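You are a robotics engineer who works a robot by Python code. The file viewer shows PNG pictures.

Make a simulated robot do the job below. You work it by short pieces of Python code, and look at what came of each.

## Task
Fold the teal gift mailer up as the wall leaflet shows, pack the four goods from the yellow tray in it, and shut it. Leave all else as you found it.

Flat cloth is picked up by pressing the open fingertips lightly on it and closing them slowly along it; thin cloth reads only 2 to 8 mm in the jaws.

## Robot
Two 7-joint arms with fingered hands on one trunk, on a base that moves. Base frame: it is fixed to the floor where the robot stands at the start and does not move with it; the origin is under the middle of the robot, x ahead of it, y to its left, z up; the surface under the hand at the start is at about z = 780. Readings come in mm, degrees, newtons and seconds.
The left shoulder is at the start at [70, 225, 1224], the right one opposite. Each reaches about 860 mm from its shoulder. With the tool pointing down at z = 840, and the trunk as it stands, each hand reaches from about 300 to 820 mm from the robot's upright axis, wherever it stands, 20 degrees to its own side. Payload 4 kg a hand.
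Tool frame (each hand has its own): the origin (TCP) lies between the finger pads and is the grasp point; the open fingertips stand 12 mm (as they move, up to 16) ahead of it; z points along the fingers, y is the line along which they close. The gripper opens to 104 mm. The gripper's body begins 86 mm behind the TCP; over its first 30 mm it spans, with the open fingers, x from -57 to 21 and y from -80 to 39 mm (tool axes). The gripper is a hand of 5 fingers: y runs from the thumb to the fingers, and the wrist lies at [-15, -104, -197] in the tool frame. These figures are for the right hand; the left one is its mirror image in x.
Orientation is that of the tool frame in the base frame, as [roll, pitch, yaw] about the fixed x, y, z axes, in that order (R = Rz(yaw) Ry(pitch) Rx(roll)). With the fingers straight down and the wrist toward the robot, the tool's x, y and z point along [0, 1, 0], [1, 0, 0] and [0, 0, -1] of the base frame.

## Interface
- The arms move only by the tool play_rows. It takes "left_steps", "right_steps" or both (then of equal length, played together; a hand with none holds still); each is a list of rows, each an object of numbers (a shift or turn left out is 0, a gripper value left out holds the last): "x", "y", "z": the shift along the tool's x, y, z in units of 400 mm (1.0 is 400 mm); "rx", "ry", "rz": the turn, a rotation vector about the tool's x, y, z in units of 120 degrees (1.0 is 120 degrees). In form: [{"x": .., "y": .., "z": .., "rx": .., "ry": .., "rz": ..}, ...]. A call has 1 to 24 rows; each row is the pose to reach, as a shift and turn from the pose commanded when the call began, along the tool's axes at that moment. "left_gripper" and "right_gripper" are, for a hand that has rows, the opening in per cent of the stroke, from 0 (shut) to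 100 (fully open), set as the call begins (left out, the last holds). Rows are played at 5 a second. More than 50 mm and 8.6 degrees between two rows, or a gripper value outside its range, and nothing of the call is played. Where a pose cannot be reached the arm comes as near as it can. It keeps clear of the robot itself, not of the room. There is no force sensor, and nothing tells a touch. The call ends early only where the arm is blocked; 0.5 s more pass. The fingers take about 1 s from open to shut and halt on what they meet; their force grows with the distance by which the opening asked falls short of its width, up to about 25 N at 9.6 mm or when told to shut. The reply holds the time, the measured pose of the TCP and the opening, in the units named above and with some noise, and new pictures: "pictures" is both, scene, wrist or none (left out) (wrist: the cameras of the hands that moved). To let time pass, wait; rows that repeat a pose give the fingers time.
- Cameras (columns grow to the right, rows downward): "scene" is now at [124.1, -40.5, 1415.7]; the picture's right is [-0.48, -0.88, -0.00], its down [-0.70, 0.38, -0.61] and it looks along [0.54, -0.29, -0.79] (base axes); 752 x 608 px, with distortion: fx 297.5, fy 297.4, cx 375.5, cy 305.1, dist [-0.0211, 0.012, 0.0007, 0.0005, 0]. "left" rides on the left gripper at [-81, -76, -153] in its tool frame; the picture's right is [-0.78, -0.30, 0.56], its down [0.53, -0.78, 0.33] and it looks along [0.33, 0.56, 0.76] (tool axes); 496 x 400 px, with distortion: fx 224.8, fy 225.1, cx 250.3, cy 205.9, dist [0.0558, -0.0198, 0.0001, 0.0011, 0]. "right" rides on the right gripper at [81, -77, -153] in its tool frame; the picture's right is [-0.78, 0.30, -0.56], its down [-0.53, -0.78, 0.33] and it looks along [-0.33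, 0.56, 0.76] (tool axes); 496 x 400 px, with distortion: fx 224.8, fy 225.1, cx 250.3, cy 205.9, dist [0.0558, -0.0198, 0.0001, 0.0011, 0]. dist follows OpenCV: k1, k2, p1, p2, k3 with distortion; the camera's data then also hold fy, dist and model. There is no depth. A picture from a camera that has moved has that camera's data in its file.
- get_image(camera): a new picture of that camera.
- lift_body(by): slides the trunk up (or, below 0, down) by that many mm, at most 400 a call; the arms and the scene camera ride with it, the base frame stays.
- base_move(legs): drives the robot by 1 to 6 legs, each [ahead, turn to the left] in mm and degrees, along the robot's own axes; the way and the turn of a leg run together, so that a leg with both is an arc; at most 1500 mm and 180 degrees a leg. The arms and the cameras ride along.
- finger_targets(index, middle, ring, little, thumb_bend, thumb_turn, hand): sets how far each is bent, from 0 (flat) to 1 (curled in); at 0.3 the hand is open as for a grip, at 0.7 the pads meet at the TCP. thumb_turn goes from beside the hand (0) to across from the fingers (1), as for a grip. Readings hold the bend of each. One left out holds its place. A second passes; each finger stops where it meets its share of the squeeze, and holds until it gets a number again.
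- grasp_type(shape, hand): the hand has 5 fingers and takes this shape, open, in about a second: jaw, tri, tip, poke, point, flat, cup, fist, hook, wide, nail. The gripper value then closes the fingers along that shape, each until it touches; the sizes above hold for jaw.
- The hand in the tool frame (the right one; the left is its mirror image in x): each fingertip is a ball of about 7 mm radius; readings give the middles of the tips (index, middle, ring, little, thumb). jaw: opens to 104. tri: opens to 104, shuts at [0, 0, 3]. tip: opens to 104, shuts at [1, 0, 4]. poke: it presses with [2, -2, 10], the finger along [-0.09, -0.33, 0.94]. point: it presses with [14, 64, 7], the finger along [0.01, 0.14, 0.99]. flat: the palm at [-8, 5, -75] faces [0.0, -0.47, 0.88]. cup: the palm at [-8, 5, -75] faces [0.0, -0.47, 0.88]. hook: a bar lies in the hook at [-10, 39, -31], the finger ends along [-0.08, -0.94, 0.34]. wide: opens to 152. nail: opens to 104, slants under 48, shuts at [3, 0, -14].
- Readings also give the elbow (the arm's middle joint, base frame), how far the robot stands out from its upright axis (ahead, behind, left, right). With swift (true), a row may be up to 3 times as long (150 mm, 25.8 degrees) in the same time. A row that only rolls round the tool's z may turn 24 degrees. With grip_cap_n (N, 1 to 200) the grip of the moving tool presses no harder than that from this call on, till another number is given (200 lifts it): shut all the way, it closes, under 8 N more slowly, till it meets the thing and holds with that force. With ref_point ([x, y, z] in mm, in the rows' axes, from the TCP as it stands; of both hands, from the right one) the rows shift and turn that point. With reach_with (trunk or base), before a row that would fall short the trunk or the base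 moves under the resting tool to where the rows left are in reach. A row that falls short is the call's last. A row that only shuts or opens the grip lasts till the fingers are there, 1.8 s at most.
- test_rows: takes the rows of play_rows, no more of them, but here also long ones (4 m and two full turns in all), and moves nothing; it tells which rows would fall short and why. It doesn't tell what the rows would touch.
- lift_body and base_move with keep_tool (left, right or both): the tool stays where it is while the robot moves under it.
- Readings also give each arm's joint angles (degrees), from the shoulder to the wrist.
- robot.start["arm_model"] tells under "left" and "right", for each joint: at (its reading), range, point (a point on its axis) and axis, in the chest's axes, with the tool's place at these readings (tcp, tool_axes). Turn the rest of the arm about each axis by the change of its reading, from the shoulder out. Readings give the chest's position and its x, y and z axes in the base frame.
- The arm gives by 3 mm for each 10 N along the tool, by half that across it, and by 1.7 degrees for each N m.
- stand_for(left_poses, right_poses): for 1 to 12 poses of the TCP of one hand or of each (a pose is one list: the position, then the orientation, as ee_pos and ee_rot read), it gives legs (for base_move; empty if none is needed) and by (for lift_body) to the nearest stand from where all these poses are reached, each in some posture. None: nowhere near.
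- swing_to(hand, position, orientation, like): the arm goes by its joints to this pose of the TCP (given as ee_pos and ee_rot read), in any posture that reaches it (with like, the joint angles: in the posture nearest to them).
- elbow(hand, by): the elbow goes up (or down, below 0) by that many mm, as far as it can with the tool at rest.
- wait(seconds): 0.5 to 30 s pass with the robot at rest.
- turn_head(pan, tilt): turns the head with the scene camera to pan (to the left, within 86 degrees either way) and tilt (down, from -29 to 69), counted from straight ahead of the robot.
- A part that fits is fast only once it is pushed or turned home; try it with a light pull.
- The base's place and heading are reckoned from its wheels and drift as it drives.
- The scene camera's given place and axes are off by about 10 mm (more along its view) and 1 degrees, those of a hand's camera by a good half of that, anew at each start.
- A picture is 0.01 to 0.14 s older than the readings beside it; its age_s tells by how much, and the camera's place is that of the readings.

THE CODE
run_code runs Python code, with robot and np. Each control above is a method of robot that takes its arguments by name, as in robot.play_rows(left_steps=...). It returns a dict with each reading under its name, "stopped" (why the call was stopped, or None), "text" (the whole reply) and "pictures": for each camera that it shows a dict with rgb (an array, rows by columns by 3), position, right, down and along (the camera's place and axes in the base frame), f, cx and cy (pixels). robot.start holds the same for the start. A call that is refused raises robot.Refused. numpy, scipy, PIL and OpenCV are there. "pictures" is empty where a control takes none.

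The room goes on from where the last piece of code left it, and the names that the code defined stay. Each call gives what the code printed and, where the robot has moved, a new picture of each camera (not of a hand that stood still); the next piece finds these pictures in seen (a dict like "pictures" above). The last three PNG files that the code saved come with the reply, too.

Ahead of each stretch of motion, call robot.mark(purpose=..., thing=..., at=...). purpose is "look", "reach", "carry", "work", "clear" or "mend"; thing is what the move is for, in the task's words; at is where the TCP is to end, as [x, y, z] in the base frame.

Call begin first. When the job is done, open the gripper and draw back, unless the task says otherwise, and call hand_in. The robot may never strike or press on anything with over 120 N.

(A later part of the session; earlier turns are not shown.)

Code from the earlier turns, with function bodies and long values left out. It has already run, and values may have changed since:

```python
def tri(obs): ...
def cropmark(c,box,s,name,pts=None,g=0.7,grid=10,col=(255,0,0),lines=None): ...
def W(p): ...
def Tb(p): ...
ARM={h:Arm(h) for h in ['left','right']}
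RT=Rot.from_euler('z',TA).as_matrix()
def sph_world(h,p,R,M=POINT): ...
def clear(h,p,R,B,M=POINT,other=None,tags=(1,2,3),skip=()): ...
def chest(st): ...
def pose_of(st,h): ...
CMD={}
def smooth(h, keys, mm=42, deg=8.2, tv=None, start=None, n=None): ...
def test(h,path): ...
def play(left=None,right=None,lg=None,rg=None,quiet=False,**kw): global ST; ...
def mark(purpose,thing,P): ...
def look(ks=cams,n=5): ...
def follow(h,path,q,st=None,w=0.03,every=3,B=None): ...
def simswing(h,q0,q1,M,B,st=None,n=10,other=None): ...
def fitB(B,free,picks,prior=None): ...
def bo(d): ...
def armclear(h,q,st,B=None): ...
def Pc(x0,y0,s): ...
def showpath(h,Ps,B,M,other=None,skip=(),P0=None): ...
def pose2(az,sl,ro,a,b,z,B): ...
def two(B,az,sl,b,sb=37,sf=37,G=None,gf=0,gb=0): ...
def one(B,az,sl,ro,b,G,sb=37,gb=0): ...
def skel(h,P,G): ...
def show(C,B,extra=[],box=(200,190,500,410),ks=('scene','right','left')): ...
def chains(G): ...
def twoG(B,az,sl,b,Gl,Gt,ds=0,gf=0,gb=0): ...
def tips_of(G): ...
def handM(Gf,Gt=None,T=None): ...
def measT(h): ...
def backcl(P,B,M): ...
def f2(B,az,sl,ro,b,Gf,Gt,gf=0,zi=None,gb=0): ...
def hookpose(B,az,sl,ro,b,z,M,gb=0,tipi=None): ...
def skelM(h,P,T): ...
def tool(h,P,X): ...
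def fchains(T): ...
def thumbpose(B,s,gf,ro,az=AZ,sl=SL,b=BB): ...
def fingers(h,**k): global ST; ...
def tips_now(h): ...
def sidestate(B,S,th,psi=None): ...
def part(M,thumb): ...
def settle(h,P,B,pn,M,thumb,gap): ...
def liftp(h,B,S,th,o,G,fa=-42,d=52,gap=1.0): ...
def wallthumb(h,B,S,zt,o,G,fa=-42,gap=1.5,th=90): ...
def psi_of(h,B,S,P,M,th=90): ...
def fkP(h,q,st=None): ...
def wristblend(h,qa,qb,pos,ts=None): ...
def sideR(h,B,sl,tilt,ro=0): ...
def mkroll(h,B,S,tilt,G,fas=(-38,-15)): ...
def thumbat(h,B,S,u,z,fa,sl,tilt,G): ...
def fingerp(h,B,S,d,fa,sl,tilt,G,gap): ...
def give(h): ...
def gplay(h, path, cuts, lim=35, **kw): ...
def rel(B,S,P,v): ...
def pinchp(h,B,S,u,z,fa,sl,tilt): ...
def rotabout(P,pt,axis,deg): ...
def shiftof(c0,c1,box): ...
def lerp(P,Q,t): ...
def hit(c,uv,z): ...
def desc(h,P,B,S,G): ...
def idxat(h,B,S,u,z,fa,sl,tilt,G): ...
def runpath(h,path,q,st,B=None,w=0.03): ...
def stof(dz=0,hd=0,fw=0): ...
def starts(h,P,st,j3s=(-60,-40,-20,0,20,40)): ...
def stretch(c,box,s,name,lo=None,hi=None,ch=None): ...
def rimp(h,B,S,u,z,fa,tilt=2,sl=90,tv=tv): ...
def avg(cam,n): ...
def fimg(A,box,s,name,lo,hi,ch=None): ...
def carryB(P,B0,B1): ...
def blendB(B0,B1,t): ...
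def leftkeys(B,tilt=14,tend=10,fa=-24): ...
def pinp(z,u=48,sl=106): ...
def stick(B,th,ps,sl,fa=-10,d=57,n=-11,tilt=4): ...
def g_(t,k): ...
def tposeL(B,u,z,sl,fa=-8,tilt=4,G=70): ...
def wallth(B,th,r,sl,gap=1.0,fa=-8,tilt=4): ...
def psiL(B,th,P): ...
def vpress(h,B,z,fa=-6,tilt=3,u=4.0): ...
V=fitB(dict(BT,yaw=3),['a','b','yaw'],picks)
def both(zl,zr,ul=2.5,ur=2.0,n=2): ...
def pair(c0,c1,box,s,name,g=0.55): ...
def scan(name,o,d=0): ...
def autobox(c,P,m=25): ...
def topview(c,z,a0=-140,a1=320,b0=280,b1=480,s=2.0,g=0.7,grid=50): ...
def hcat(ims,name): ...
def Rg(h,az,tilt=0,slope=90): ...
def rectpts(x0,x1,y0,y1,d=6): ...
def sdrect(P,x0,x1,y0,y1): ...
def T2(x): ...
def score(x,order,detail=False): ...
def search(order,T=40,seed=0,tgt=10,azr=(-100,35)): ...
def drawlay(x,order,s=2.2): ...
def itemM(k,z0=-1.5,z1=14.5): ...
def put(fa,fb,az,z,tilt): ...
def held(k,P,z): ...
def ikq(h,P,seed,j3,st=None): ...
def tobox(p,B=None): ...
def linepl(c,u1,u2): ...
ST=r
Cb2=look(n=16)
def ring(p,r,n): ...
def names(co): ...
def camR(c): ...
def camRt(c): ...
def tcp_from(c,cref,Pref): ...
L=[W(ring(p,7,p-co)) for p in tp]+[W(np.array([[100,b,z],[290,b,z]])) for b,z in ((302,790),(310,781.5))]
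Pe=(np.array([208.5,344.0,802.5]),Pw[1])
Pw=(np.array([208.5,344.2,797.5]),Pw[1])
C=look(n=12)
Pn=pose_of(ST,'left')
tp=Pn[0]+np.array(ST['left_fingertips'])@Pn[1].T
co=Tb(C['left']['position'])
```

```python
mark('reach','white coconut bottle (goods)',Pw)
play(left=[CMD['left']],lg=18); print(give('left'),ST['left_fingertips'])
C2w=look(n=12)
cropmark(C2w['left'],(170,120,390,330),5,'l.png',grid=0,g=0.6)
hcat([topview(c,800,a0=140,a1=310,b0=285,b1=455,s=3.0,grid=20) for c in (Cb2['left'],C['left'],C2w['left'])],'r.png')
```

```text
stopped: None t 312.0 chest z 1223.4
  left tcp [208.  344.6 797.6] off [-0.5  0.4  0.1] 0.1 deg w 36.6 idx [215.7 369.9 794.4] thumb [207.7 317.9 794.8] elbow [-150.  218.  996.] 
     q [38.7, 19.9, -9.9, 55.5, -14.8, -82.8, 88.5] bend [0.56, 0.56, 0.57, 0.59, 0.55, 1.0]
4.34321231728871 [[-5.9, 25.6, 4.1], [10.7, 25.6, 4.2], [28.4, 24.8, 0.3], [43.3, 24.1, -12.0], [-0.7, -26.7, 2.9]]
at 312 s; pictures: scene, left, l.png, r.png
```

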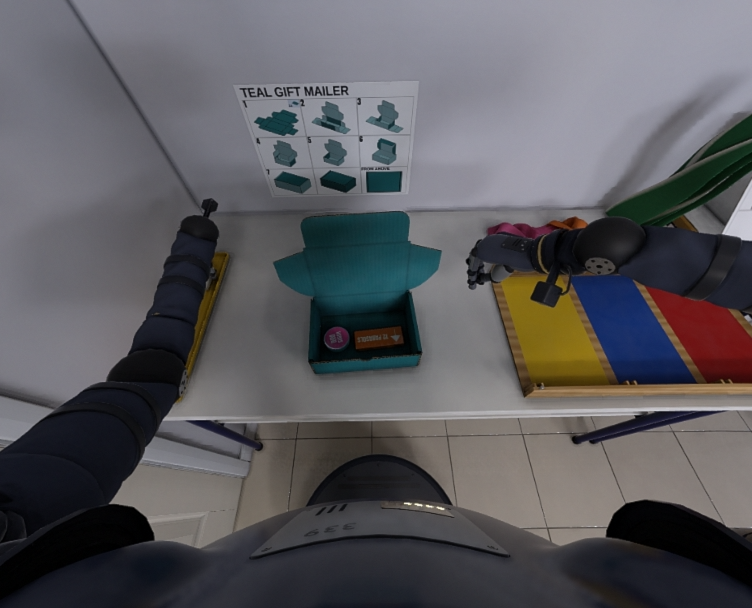

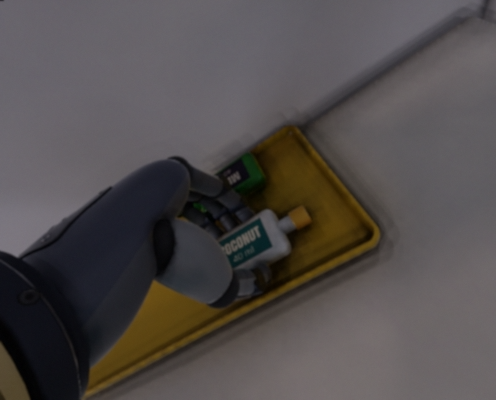

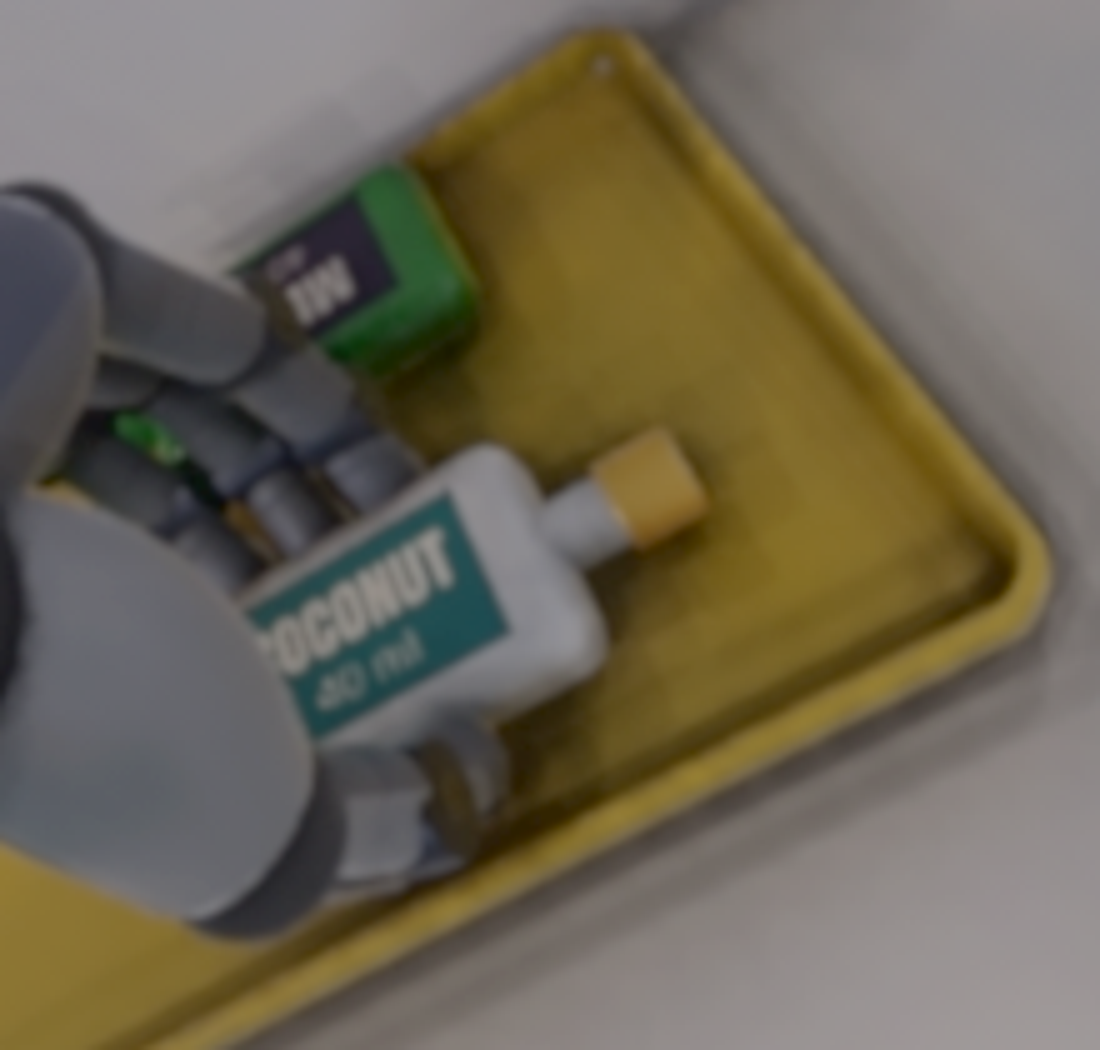

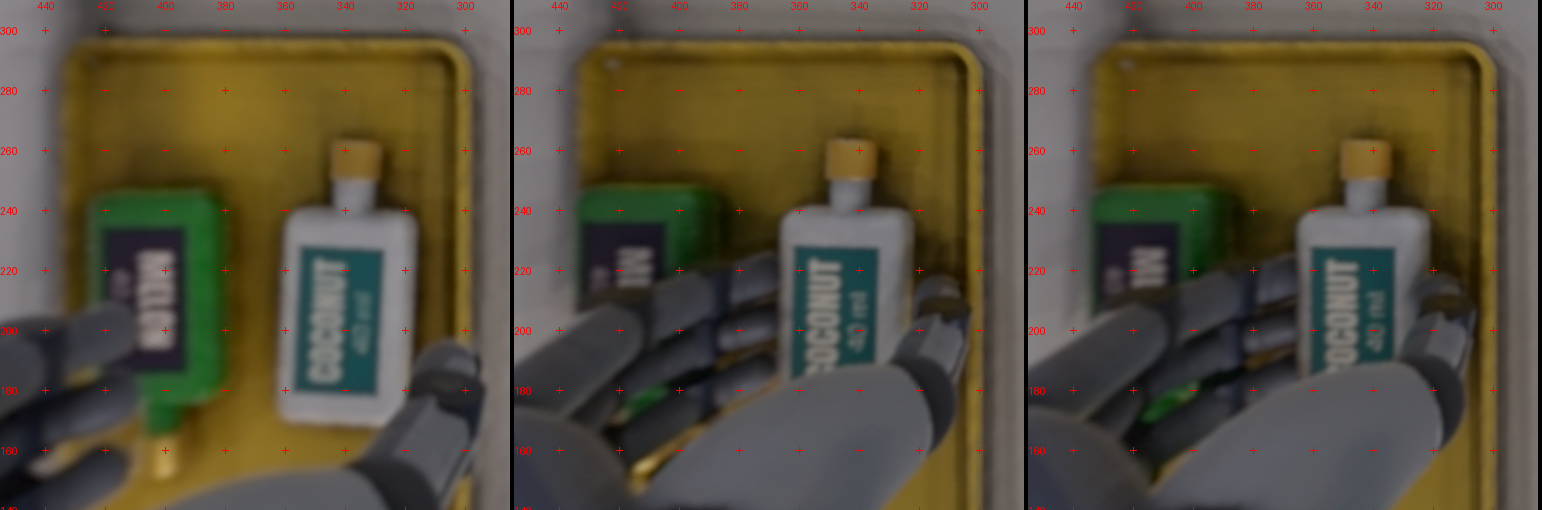

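```python
cropmark(C2w['scene'],(265,200,450,385),6,'s.png',grid=0,g=0.6)
cropmark(C2w['right'],(0,0,330,250),3.6,'r.png',grid=0,g=0.6)
```

```text
at 312 s; pictures: s.png, r.png
```

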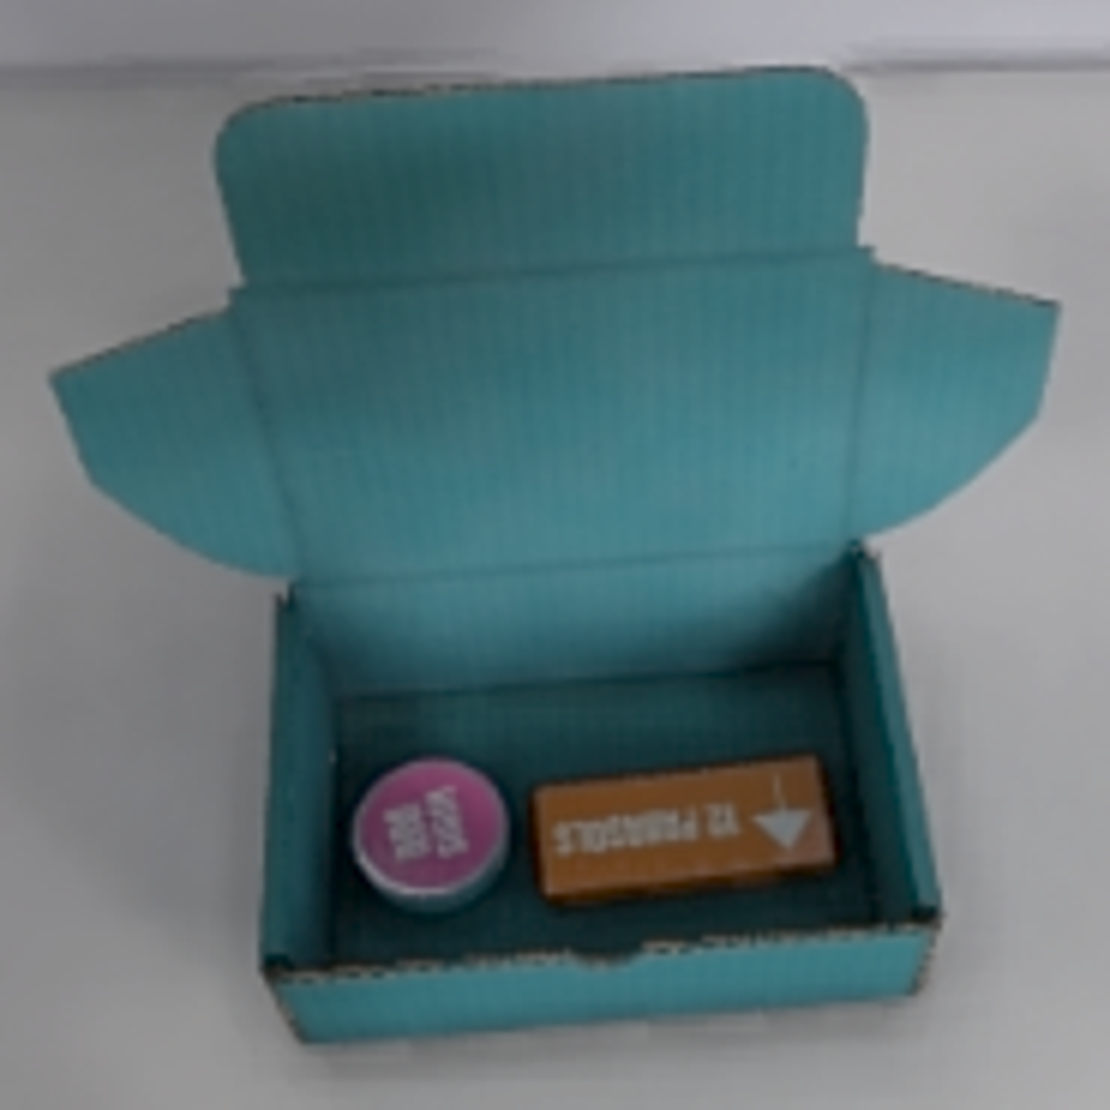

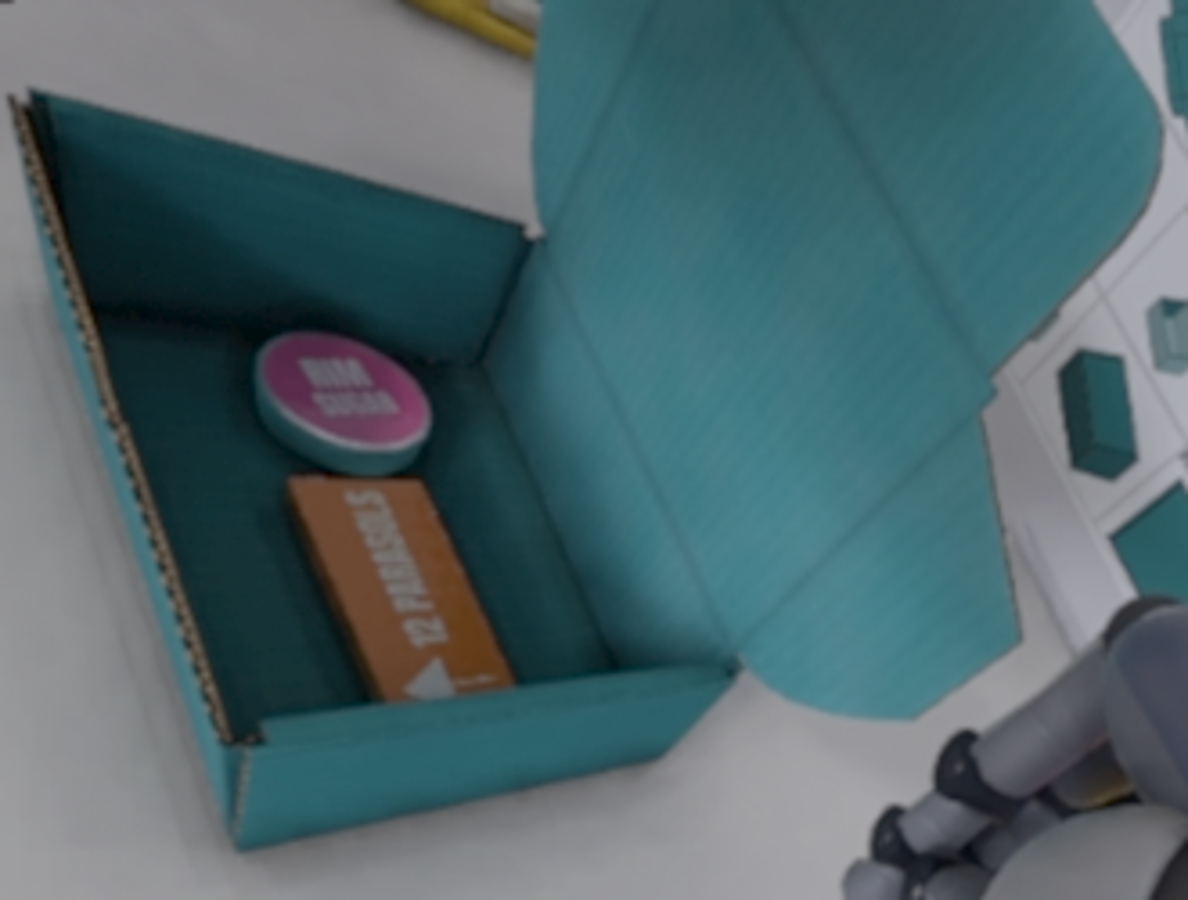

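```python
S=Pc(265,200,6); Rr=Pc(0,0,3.6); cs,cr=C2w['scene'],C2w['right']
picks=[(cs,'base',(-74.5,113),S(300,1043)),(cs,'base',(-74.5,-113),S(919,992)),(cs,'front',(-149,111),S(270,979)),(cs,'front',(-149,-111),S(937,926)),
(cs,'lid',(296.5,102.5),S(231,289)),(cs,'lid',(296.5,-102.5),S(874,247)),(cs,'dustL',(265,168),S(50,373)),(cs,'dustR',(265,-168),S(1061,302)),(cs,'dustR',(215,-168),S(1040,415)),(cs,'dustL',(215,168),S(92,484)),
(cr,'base',(-74.5,-113),Rr(238,850)),(cr,'base',(74.5,-113),Rr(662,757)),(cr,'front',(-149,111),Rr(14,98)),(cr,'front',(-149,-111),Rr(228,742)),(cr,'lid',(296.5,-102.5),Rr(997,392)),(cr,'dustR',(265,-168),Rr(1022,638)),(cr,'dustR',(215,-168),Rr(914,717))]
V=fitB(V,['a','b','yaw','lid','front'],picks)
for n,u1,u2 in (('tin',S(430,828),Rr(346,389)),('par FL',S(538,787),Rr(418,480)),('par NL',S(546,893),Rr(290,479))):
    p,e=tri([(cs,u1),(cr,u2)]); print(n,tobox(Tb(p)).round(1),np.round(e,1))
print(tobox(Tb(hit(cs,S(815,757),796))).round(1),tobox(Tb(hit(cs,S(833,863),796))).round(1))
Pp3=put(-3,55,-33,815.5,-8)
Mi=np.r_[handM(54),itemM('white',-3,15)]
P0=CMD['left']; top=(Pp3[0]+[-2,2,72],Pp3[1])
st0=(P0[0]+[0,-1,9],P0[1])
CA=[st0]+smooth('left',[(P0[0]+[-3,-8,32],P0[1]),(np.array([135,295,880.]),lerp(P0,Pp3,0.15)[1]),(np.array([10,190,912.]),lerp(P0,Pp3,0.5)[1]),(Pp3[0]+[-14,55,95],lerp(P0,Pp3,0.92)[1]),top],start=st0,mm=46)
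DNp=[(Pp3[0]+[0,0,z],Pp3[1]) for z in (42,16,5,0)]
showpath('left',CA+DNp,V,Mi,other=sph_world('right',*CMD['right'],handM(14)))
q,_=follow('left',CA+DNp,np.array(ST['left_joint angles']),B=V,every=2)
print(test('left',CA+DNp))
```

```text
{'a': 20.4, 'b': -86.6, 'yaw': 3.6, 'back': 85.6, 'front': 86.1, 'earFR': 89, 'earFL': 88, 'earBR': 87.5, 'lid': -0.1, 'earBL': 87, 'outR': 90.7, 'rimR': 68, 'inR': 113, 'outL': 89.2, 'roll': 0, 'dz': 0, 'rimL': 79, 'inL': 102} res [1.  1.  0.5 0.9 0.7 0.8 0.3 0.4 1.2 1.5 0.2 1.2 0.5 1.3 0.6 1.3 1.1]
tin [ 0.2 64.1 20. ] [0.4 0.6]
par FL [14.3 22.  18.6] [0.1 0.1]
par NL [-29.   21.3  15.8] [0.3 0.6]
[ 18.4 -87.1  17.7] [-27.7 -88.   17.7]
   0 [208. 343. 806.] d 9 0.0 [(3.7, 'tray', 1), (7.4, 'table', 1)]
   1 [204. 334. 835.] d 30 1.3 [(26.8, 'trayR', 1), (31.8, 'tray', 1)]
   2 [175. 316. 861.] d 43 7.7 [(50.4, 'trayR', 1), (58.4, 'tray', 1)]
   3 [139. 297. 879.] d 44 7.5 [(67.8, 'trayR', 1), (75.8, 'tray', 1)]
   4 [109. 278. 889.] d 37 8.0 [(78.1, 'trayR', 1), (86.1, 'tray', 1)]
   5 [ 77. 258. 898.] d 38 8.0 [(87.1, 'trayR', 1), (95.3, 'tray', 1)]
   6 [ 47. 238. 905.] d 36 8.0 [(96.4, 'trayR', 1), (105.1, 'tray', 1)]
   7 [ 24. 217. 910.] d 32 8.0 [(89.2, 'dustL', 1), (106.9, 'trayR', 1)]
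   8 [ 11. 195. 912.] d 26 8.0 [(77.4, 'dustL', 1), (112.8, 'table', 1)]
   9 [  8. 172. 912.] d 24 8.0 [(66.4, 'dustL', 1), (98.1, 'outL', 1)]
   10 [  5. 148. 912.] d 24 8.0 [(66.6, 'dustL', 1), (77.4, 'outL', 1)]
   11 [  3. 122. 912.] d 25 8.0 [(54.7, 'dustL', 1), (60.0, 'outL', 1)]
   12 [  2.  95. 912.] d 27 8.0 [(38.9, 'dustL', 1), (49.1, 'outL', 1)]
   13 [  0.  66. 911.] d 29 8.0 [(34.0, 'dustL', 1), (44.1, 'rimL', 1)]
   14 [ -0.  35. 911.] d 31 8.0 [(33.8, 'dustL', 1), (38.5, 'inL', 1)]
   15 [  4.  -3. 902.] d 39 7.6 [(23.6, 'inL', 1), (23.6, 'rimL', 1)]
   16 [ 12. -30. 888.] d 31 4.5 [(12.4, 'inL', 1), (12.4, 'rimL', 1)]
   17 [ 14. -32. 858.] d 30 0.0 [(7.3, 'inL', 1), (7.4, 'rimL', 1)]
   18 [ 14. -32. 832.] d 26 0.0 [(7.4, 'inL', 1), (13.8, 'outL', 1)]
   19 [ 14. -32. 820.] d 11 0.0 [(7.4, 'inL', 1), (13.6, 'outL', 1)]
   20 [ 14. -32. 816.] d 5 0.0 [(7.4, 'inL', 1), (13.5, 'outL', 1)]
   0 [ 39.  20.  -9.  57. -15. -84.  87.] err 0.0 elbow [-149.  220.  992.] (79, 'torso')
   2 [ 30.  22.  -7.  81. -11. -94.  77.] err 0.0 elbow [-187.  235.  969.] (76, 'torso')
   4 [ 17.  26.  -4. 106.  -4. -99.  66.] err 0.0 elbow [-251.  256.  946.] (73, 'torso')
   6 [  6.  30.  -1. 124.   5. -99.  59.] err 0.0 elbow [-309.  279.  942.] (64, 'handle')
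   8 [ -1.  35.  -2. 133.  14. -95.  54.] err 0.0 elbow [-341.  302.  952.] (39, 'handle')
   10 [  0.  39.  -8. 135.  22. -89.  48.] err 0.0 elbow [-336.  319.  965.] (18, 'handle')
   12 [  6.  41. -16. 134.  28. -84.  42.] err 0.0 elbow [-314.  327.  975.] (7, 'handle')
   14 [ 14.  40. -27. 132.  34. -82.  34.] err 0.0 elbow [-277.  317.  977.] (15, 'handle')
   16 [ 22.  34. -38. 124.  35. -77.  27.] err 0.0 elbow [-239.  285.  968.] (52, 'handle')
   18 [ 18.  34. -41. 117.  31. -68.  25.] err 0.0 elbow [-257.  284.  960.] (52, 'handle')
   20 [ 17.  34. -43. 115.  30. -65.  25.] err 0.0 elbow [-260.  285.  959.] (51, 'handle')
every row is in reach
at 312 s; pictures: scene
```

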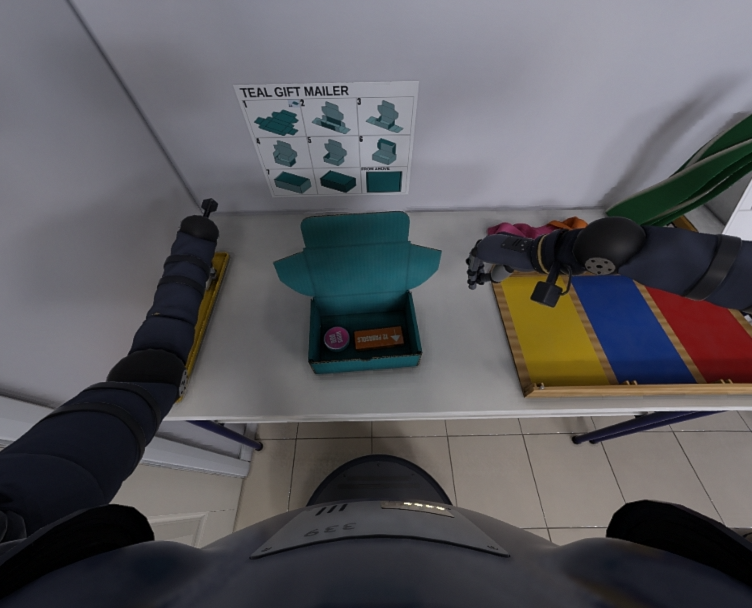

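```python
Pp3=put(-2,51,-33,814.0,-8); top=(Pp3[0]+[-2,2,76],Pp3[1])
CA=[st0]+smooth('left',[(P0[0]+[-3,-8,32],P0[1]),(np.array([140,285,880.]),lerp(P0,Pp3,0.15)[1]),(np.array([25,170,912.]),lerp(P0,Pp3,0.48)[1]),(Pp3[0]+[-10,45,97],lerp(P0,Pp3,0.9)[1]),top],start=st0,mm=46)
DNp=[(Pp3[0]+[0,0,z],Pp3[1]) for z in (44,17,5,0)]
showpath('left',CA+DNp,V,Mi)
mark('carry','white coconut bottle (goods)',Pp3)
play(left=CA[:8]); print(ST['left_fingertips'])
q,_=follow('left',CA[8:]+DNp,np.array(ST['left_joint angles']),B=V,every=2)
Cg2=look(n=8)
```

```text
0 [208. 343. 806.] d 9 0.0 [(3.7, 'tray', 1), (7.4, 'table', 1)]
   1 [204. 334. 834.] d 30 1.2 [(26.5, 'trayR', 1), (31.5, 'tray', 1)]
   2 [178. 313. 861.] d 43 7.6 [(49.8, 'trayR', 1), (57.8, 'tray', 1)]
   3 [145. 289. 878.] d 44 7.3 [(67.2, 'trayR', 1), (75.2, 'tray', 1)]
   4 [116. 266. 889.] d 38 7.9 [(78.0, 'trayR', 1), (86.0, 'tray', 1)]
   5 [ 87. 242. 898.] d 39 7.9 [(89.2, 'dustL', 3), (89.3, 'trayR', 1)]
   6 [ 59. 219. 905.] d 37 7.9 [(86.6, 'dustL', 1), (96.7, 'tuck', 3)]
   7 [ 37. 195. 910.] d 33 7.9 [(63.9, 'dustL', 1), (105.8, 'tuck', 3)]
   8 [ 25. 171. 912.] d 27 7.9 [(50.1, 'dustL', 1), (98.4, 'outL', 1)]
   9 [ 20. 146. 912.] d 25 7.9 [(45.0, 'dustL', 1), (76.4, 'outL', 1)]
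   10 [ 15. 121. 912.] d 26 7.9 [(48.9, 'dustL', 1), (58.9, 'outL', 1)]
   11 [ 11.  95. 912.] d 26 7.9 [(36.8, 'dustL', 1), (49.3, 'outL', 1)]
   12 [  8.  69. 912.] d 26 7.9 [(27.4, 'dustL', 1), (45.1, 'inL', 1)]
   13 [  6.  43. 911.] d 27 7.9 [(29.9, 'dustL', 1), (40.7, 'inL', 1)]
   14 [  5.  15. 911.] d 27 7.9 [(30.2, 'dustL', 1), (32.4, 'lid', 1)]
   15 [  8. -13. 903.] d 30 7.9 [(24.8, 'inL', 1), (24.8, 'rimL', 1)]
   16 [ 13. -34. 890.] d 25 5.5 [(16.9, 'inL', 1), (16.9, 'rimL', 1)]
   17 [ 15. -36. 858.] d 32 0.0 [(11.3, 'inL', 1), (11.3, 'rimL', 1)]
   18 [ 15. -36. 831.] d 27 0.0 [(11.4, 'inL', 1), (14.7, 'lid', 1)]
   19 [ 15. -36. 819.] d 12 0.0 [(11.4, 'inL', 1), (13.8, 'back', 1)]
   20 [ 15. -36. 814.] d 5 0.0 [(11.4, 'inL', 1), (13.3, 'base', 1)]
stopped: None t 314.3 chest z 1222.3
  left tcp [ 36.6 193.5 909.5] off [-0.9 -1.7 -0.7] 0.2 deg w 33.7 idx [ 60.5 203.8 906. ] thumb [ 16.7 177.  906.8] elbow [-307.  287.  947.] 
     q [6.1, 32.3, -7.7, 128.2, 7.8, -99.9, 60.5] bend [0.56, 0.56, 0.57, 0.6, 0.56, 1.0]
[[-6.6, 25.1, 4.5], [10.5, 25.7, 3.4], [27.3, 23.8, 0.2], [43.1, 22.0, -11.8], [0.3, -25.8, 2.6]]
   0 [  5.  34. -10. 132.  11. -98.  58.] err 0.0 elbow [-314.  296.  950.] (44, 'handle')
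   2 [  6.  37. -16. 134.  18. -93.  53.] err 0.0 elbow [-308.  309.  960.] (28, 'handle')
   4 [ 11.  39. -24. 134.  24. -88.  47.] err 0.0 elbow [-289.  314.  968.] (21, 'handle')
   6 [ 18.  38. -32. 131.  31. -83.  38.] err 0.0 elbow [-257.  307.  974.] (26, 'handle')
   8 [ 24.  34. -41. 124.  35. -77.  29.] err 0.0 elbow [-229.  289.  973.] (50, 'handle')
   10 [ 20.  34. -44. 117.  31. -67.  27.] err 0.0 elbow [-248.  288.  964.] (48, 'handle')
   12 [ 19.  35. -45. 115.  30. -64.  27.] err 0.0 elbow [-252.  288.  962.] (48, 'handle')
at 314 s; pictures: scene, left
```

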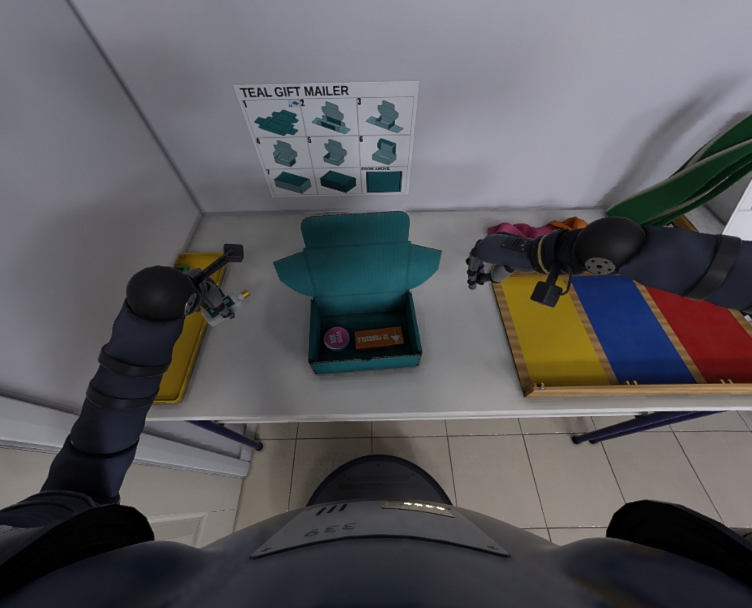

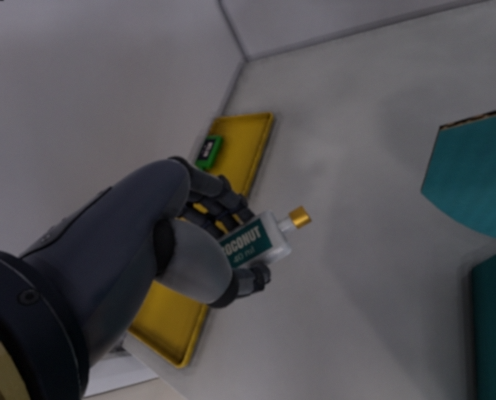

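```python
play(left=CA[8:11])
qn=np.array(ST['left_joint angles']); Qs,wm,cl_,dq=runpath('left',CA[11:]+DNp,qn,ST,V); print(armclear('left',qn,ST,V),cl_)
if cl_[0]>=15:
    play(left=CA[11:]); print(ST['left_fingertips'])
    C=look()
    show(C,V,extra=[held('white',pose_of(ST,'left'),-2)],box=(250,190,470,400),ks=('left','right'))
```

```text
stopped: None t 315.5 chest z 1222.3
  left tcp [ 14.8 120.4 912.1] off [-0.1 -0.4  0.2] 0.1 deg w 33.6 idx [ 40.9 120.2 908.5] thumb [-10.  113.4 909.5] elbow [-315.  291.  948.] 
     q [5.1, 33.8, -13.1, 133.9, 16.6, -93.7, 49.1] bend [0.56, 0.57, 0.57, 0.6, 0.56, 1.0]
[(48, 'handle'), (81, 'torso')] (36, 'handle')
stopped: None t 317.2 chest z 1222.3
  left tcp [ 12.3 -35.4 891.3] off [-0.9 -1.6  1.3] 0.2 deg w 33.6 idx [ 30.6 -54.  887.8] thumb [-10.2 -22.8 888.6] elbow [-249.  255.  946.] 
     q [18.3, 27.7, -32.4, 123.5, 32.6, -81.7, 21.1] bend [0.56, 0.57, 0.57, 0.6, 0.56, 1.0]
[[-6.6, 25.1, 4.5], [10.5, 25.7, 3.4], [27.3, 23.8, 0.2], [43.1, 22.0, -11.8], [0.3, -25.8, 2.6]]
at 317 s; pictures: scene, left, r.png, l.png
```

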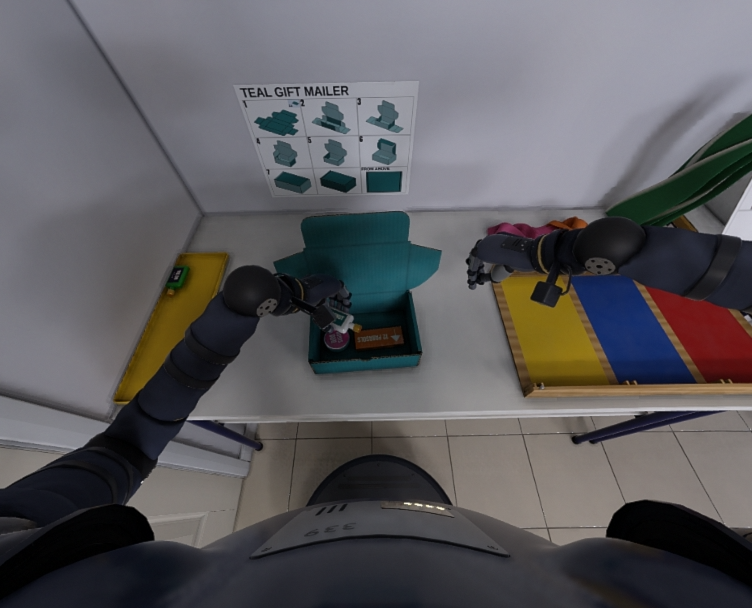

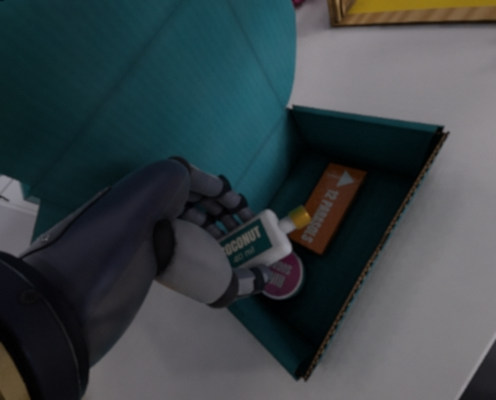

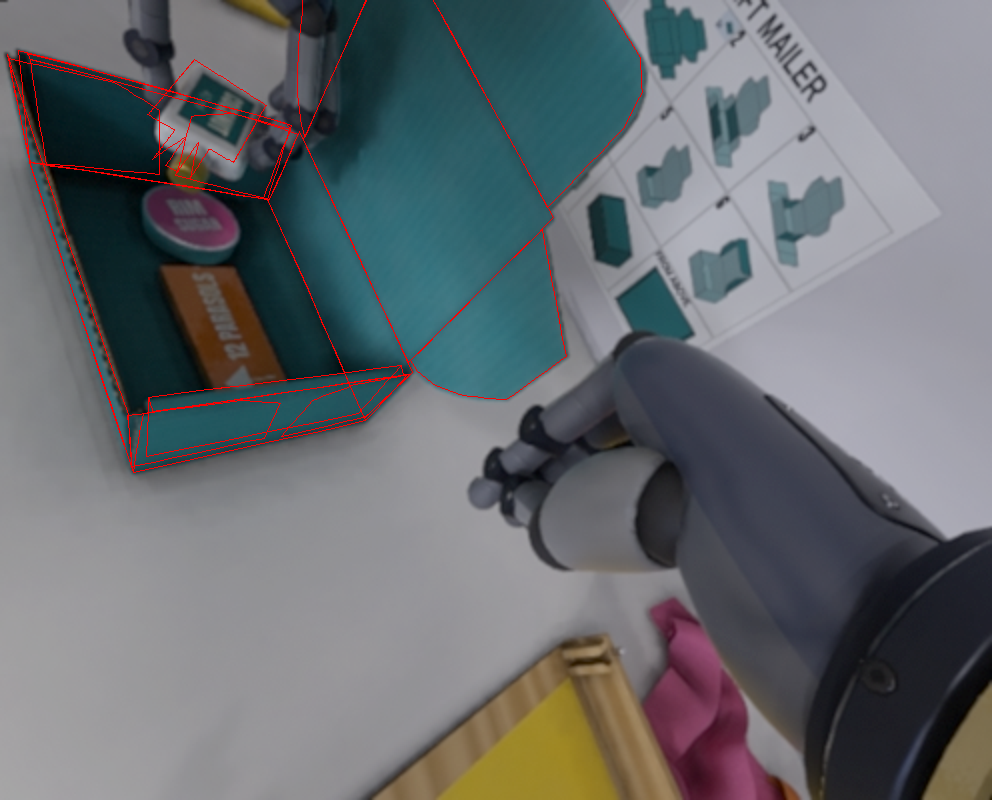

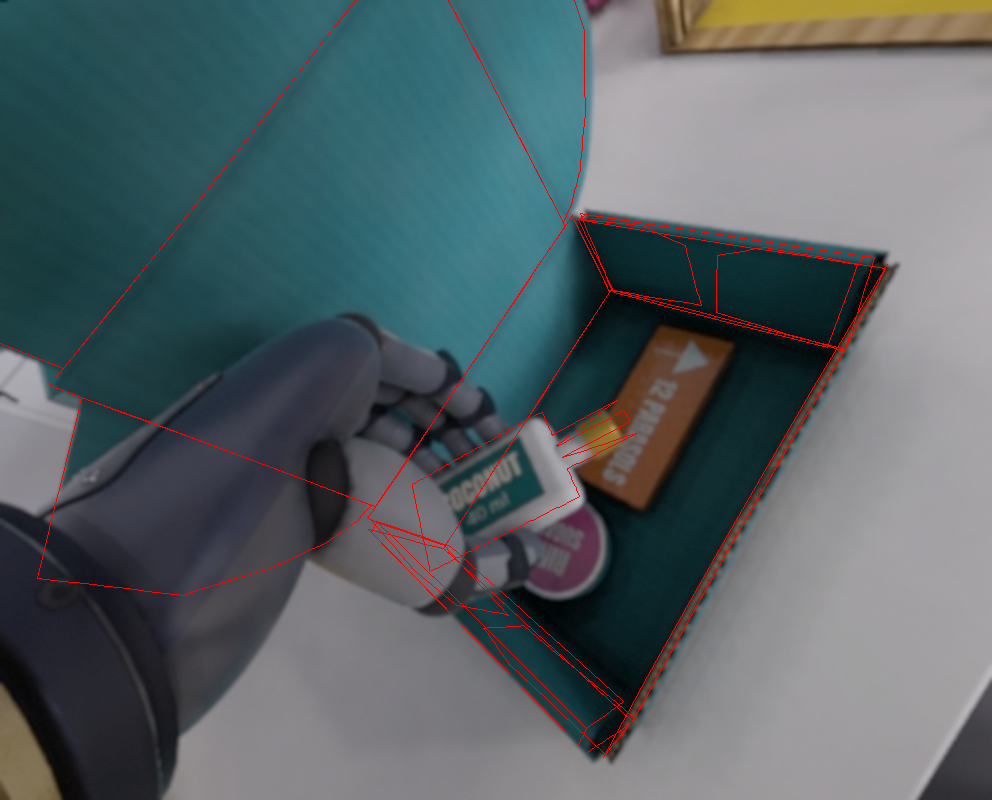

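```python
Pp3=put(-2,52,-33,814.0,-8)
DNp=[(Pp3[0]+[0,0,z],Pp3[1]) for z in (44,17,5,0)]
play(left=DNp); print(give('left'),ST['left_fingertips'])
C=look()
show(C,V,box=(250,190,470,400),ks=('right',))
if give('left')<25:
    mark('clear','white coconut bottle (goods)',(Pp3[0]+[0,0,90],Pp3[1]))
    play(left=[CMD['left']],lg=34); print(ST['left_fingertips'])
    C1_=look()
    pair(C['right'],C1_['right'],(20,30,200,210),3.5,'s.png')
    pair(C['left'],C1_['left'],(170,130,390,330),3,'l.png')
```

```text
stopped: None t 318.5 chest z 1222.3
  left tcp [ 14.3 -34.6 812.6] off [-0.8  0.3 -1.4] 0.1 deg w 33.6 idx [ 31.2 -53.1 810. ] thumb [ -9.2 -21.  809.6] elbow [-279.  254.  934.] 
     q [12.1, 27.6, -34.9, 114.9, 28.3, -68.9, 17.2] bend [0.57, 0.57, 0.57, 0.6, 0.56, 1.0]
7.447547063359568 [[-7.4, 23.8, 3.6], [10.5, 25.7, 3.4], [26.5, 24.2, 0.1], [43.1, 22.0, -11.8], [0.7, -27.1, 3.0]]
stopped: None t 319.8 chest z 1222.3
  left tcp [ 14.5 -34.5 813. ] off [-0.7  0.3 -1. ] 0.1 deg w 51.3 idx [ 40.  -56.5 810.3] thumb [-15.9 -18.1 809.5] elbow [-279.  254.  934.] 
     q [12.1, 27.6, -34.9, 115.0, 28.2, -68.9, 17.3] bend [0.5, 0.5, 0.5, 0.5, 0.49, 1.0]
[[-6.2, 33.1, 3.5], [11.0, 32.7, 4.0], [27.9, 32.8, 0.7], [43.8, 36.1, -13.4], [-0.2, -34.5, 3.6]]
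at 320 s; pictures: scene, left, r.png, s.png, l.png
```

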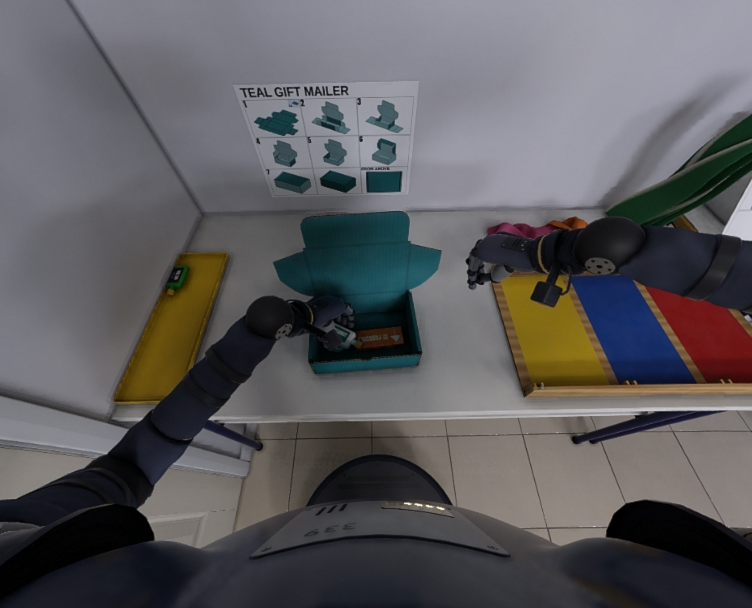

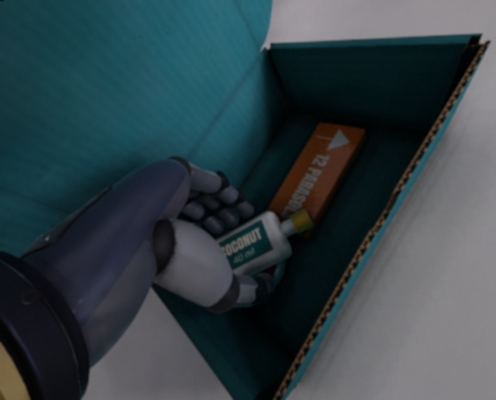

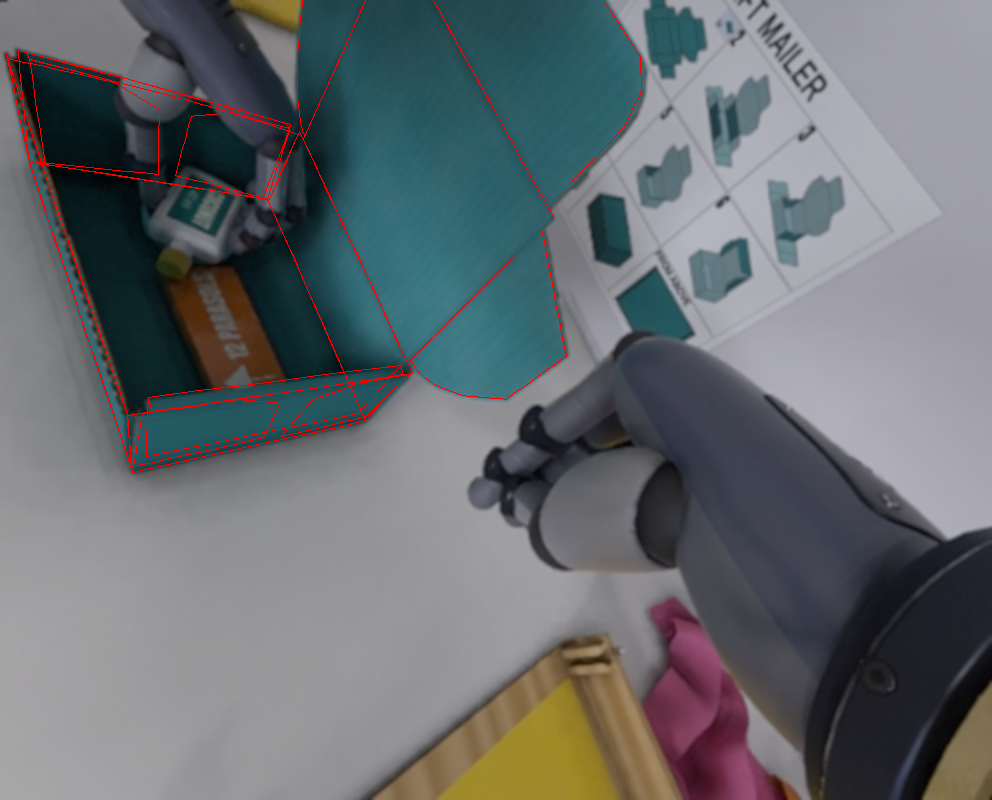

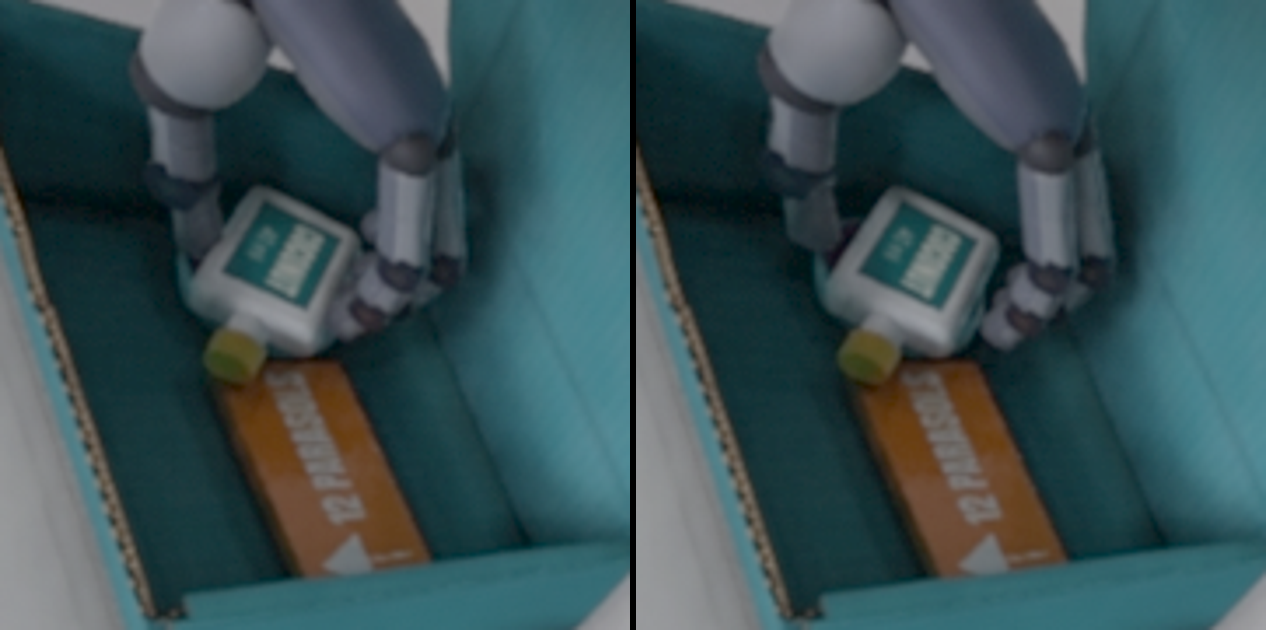

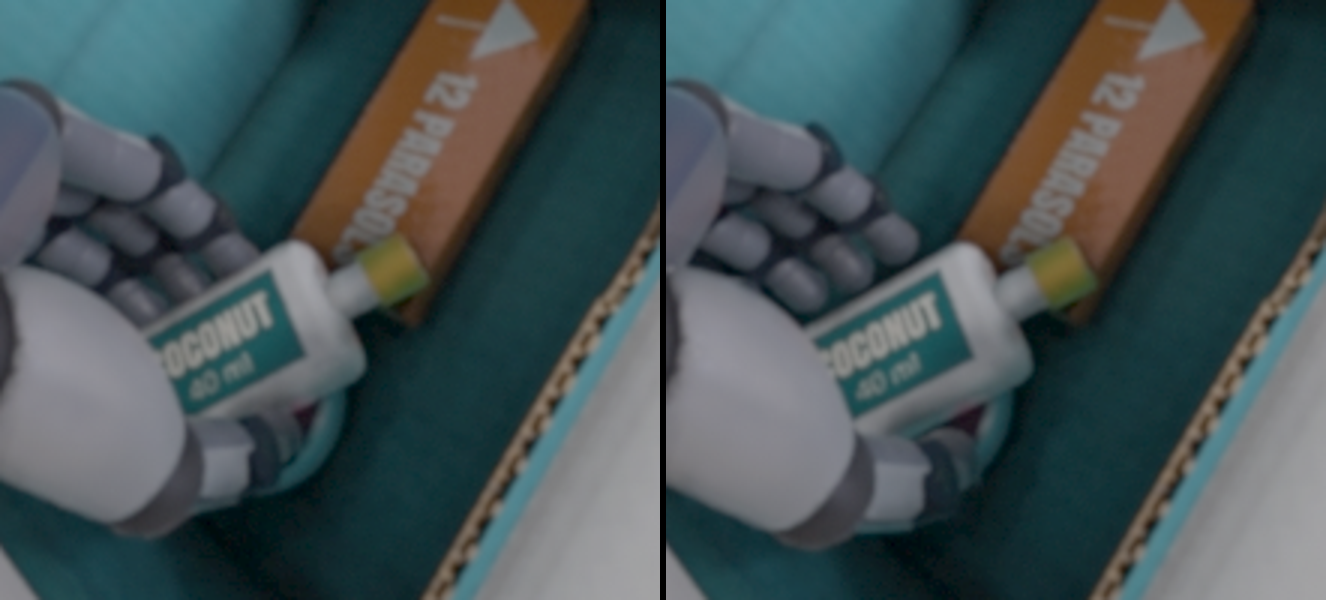

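```python
Pd=(np.array([219,372.5,812.0]),Rg('left',89,-8))
hovG=(Pd[0]+[-4,-22,45],Pd[1])
P0=CMD['left']
OUT=smooth('left',[(P0[0]+[0,0,40],P0[1]),(P0[0]+[-3,10,74],lerp(P0,Pd,0.03)[1]),(P0[0]+[-10,62,95],lerp(P0,Pd,0.18)[1]),(np.array([10,110,908.]),lerp(P0,Pd,0.38)[1])],mm=47)
showpath('left',OUT,V,handM(67))
q1,_=follow('left',OUT,np.array(ST['left_joint angles']),B=V,every=2)
qh=ikq('left',hovG,[40,25,-10,60,-10,-90,85],-10); print(qh.round())
simswing('left',q1,qh,handM(67),V)
print(clear('left',*Pd,V,M=handM(67),tags=(0,1,2,3)))
follow('left',[Pd],qh,B=V,every=1)
```

```text
0 [ 15. -35. 844.] d 30 0.0 [(13.3, 'lid', 1), (16.2, 'back', 1)]
   1 [ 13. -27. 885.] d 42 3.0 [(18.6, 'lid', 1), (24.5, 'dustL', 1)]
   2 [  9.  -8. 900.] d 25 7.3 [(23.6, 'lid', 1), (25.5, 'dustL', 1)]
   3 [  6.  15. 908.] d 25 7.4 [(27.8, 'dustL', 1), (28.8, 'lid', 1)]
   4 [  5.  39. 909.] d 24 7.4 [(28.2, 'dustL', 1), (39.1, 'lid', 1)]
   5 [  6.  64. 909.] d 25 7.4 [(27.4, 'dustL', 1), (50.9, 'outL', 0)]
   6 [  8.  91. 909.] d 27 7.4 [(36.5, 'dustL', 1), (69.8, 'outL', 0)]
   7 [ 10. 110. 908.] d 20 5.2 [(43.8, 'dustL', 1), (82.5, 'outL', 0)]
   0 [ 15.  28. -35. 119.  30. -74.  19.] err 0.0 elbow [-267.  259.  940.] (72, 'torso')
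   2 [ 17.  31. -32. 128.  28. -84.  32.] err 0.0 elbow [-258.  274.  952.] (64, 'handle')
   4 [ 13.  36. -28. 133.  23. -88.  45.] err 0.0 elbow [-277.  298.  961.] (38, 'handle')
   6 [ 10.  40. -24. 135.  19. -91.  56.] err 0.0 elbow [-295.  319.  971.] (14, 'handle')
   7 [  9.  42. -22. 135.  18. -91.  60.] err 0.0 elbow [-300.  327.  977.] (5, 'handle')
[ 42.  22. -10.  60. -13. -91.  86.]
  0.0 [ 10. 110. 908.] (43.8, 'dustL', 1) (5, 'handle')
  0.1 [ 51. 140. 904.] (55.7, 'dustL', 1) (15, 'handle')
  0.2 [ 88. 171. 902.] (64.8, 'tuck', 3) (24, 'handle')
  0.3 [119. 202. 899.] (63.4, 'tuck', 3) (34, 'handle')
  0.4 [145. 232. 896.] (83.6, 'dustL', 3) (46, 'handle')
  0.5 [166. 260. 892.] (100.0, 'trayR', 1) (61, 'handle')
  0.6 [183. 286. 887.] (90.3, 'wall', 1) (76, 'handle')
  0.7 [196. 308. 881.] (69.4, 'wall', 1) (93, 'handle')
  0.8 [205. 327. 874.] (52.8, 'wall', 1) (110, 'handle')
  0.9 [211. 341. 866.] (39.2, 'wall', 1) (121, 'dustL')
  1.0 [215. 350. 857.] (30.5, 'wall', 1) (119, 'dustL')
[(8.5, 'wall', 1), (17.5, 'tray', 0), (21.2, 'table', 0)]
   0 [ 43.  22. -10.  50. -14. -81.  88.] err 0.0 elbow [-133.  229. 1011.] (86, 'torso')
at 320 s; pictures: none, as the robot has not moved
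```

```python
for end,fr in (([-25,45,908.],0.22),([-20,60,908.],0.15),([-10,75,908.],0.2),([-30,70,905.],0.1)):
    OUT=smooth('left',[(P0[0]+[0,0,40],P0[1]),(P0[0]+[-4,10,74],lerp(P0,Pd,0.03)[1]),(np.array(end),lerp(P0,Pd,fr)[1])],mm=47)
    Qs,wm,c_,dq=runpath('left',OUT,np.array(ST['left_joint angles']),ST,V); print(end,fr,c_,Qs[-1].round())
    for j3 in (-10,-25):
        qh=ikq('left',hovG,[40,25,-10,60,-10,-90,85],j3); c0,Rc=chest(ST); w=[]
        for t in np.linspace(0,1,21):
            qq=Qs[-1]*(1-t)+qh*t; p,R,_,_=ARM['left'].fk(qq); w.append((clear('left',Rc@p+c0,Rc@R,V,M=handM(67),tags=(0,1,2,3))[0],armclear('left',qq,ST,V)[0]))
        print('    ',j3,min(x[0] for x in w),min(x[1] for x in w))
```

```text
[-25, 45, 908.0] 0.22 (27, 'handle') [  8.  38. -27. 139.  21. -89.  47.]
     -10 (2.4, 'dustL', 1) (27, 'handle')
     -25 (4.5, 'dustL', 1) (27, 'handle')
[-20, 60, 908.0] 0.15 (-3, 'handle') [  7.  43. -23. 137.  31. -81.  39.]
     -10 (13.0, 'dustL', 1) (-3, 'handle')
     -25 (7.0, 'dustL', 1) (-3, 'handle')
[-10, 75, 908.0] 0.2 (-2, 'handle') [  7.  43. -21. 136.  29. -83.  43.]
     -10 (16.0, 'dustL', 1) (-2, 'handle')
     -25 (16.1, 'dustL', 1) (-2, 'handle')
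[-30, 70, 905.0] 0.1 (-23, 'handle') [  4.  48. -20. 137.  37. -76.  33.]
     -10 (22.6, 'dustL', 1) (-23, 'handle')
     -25 (18.2, 'dustL', 1) (-23, 'handle')
at 320 s; pictures: none, as the robot has not moved
```

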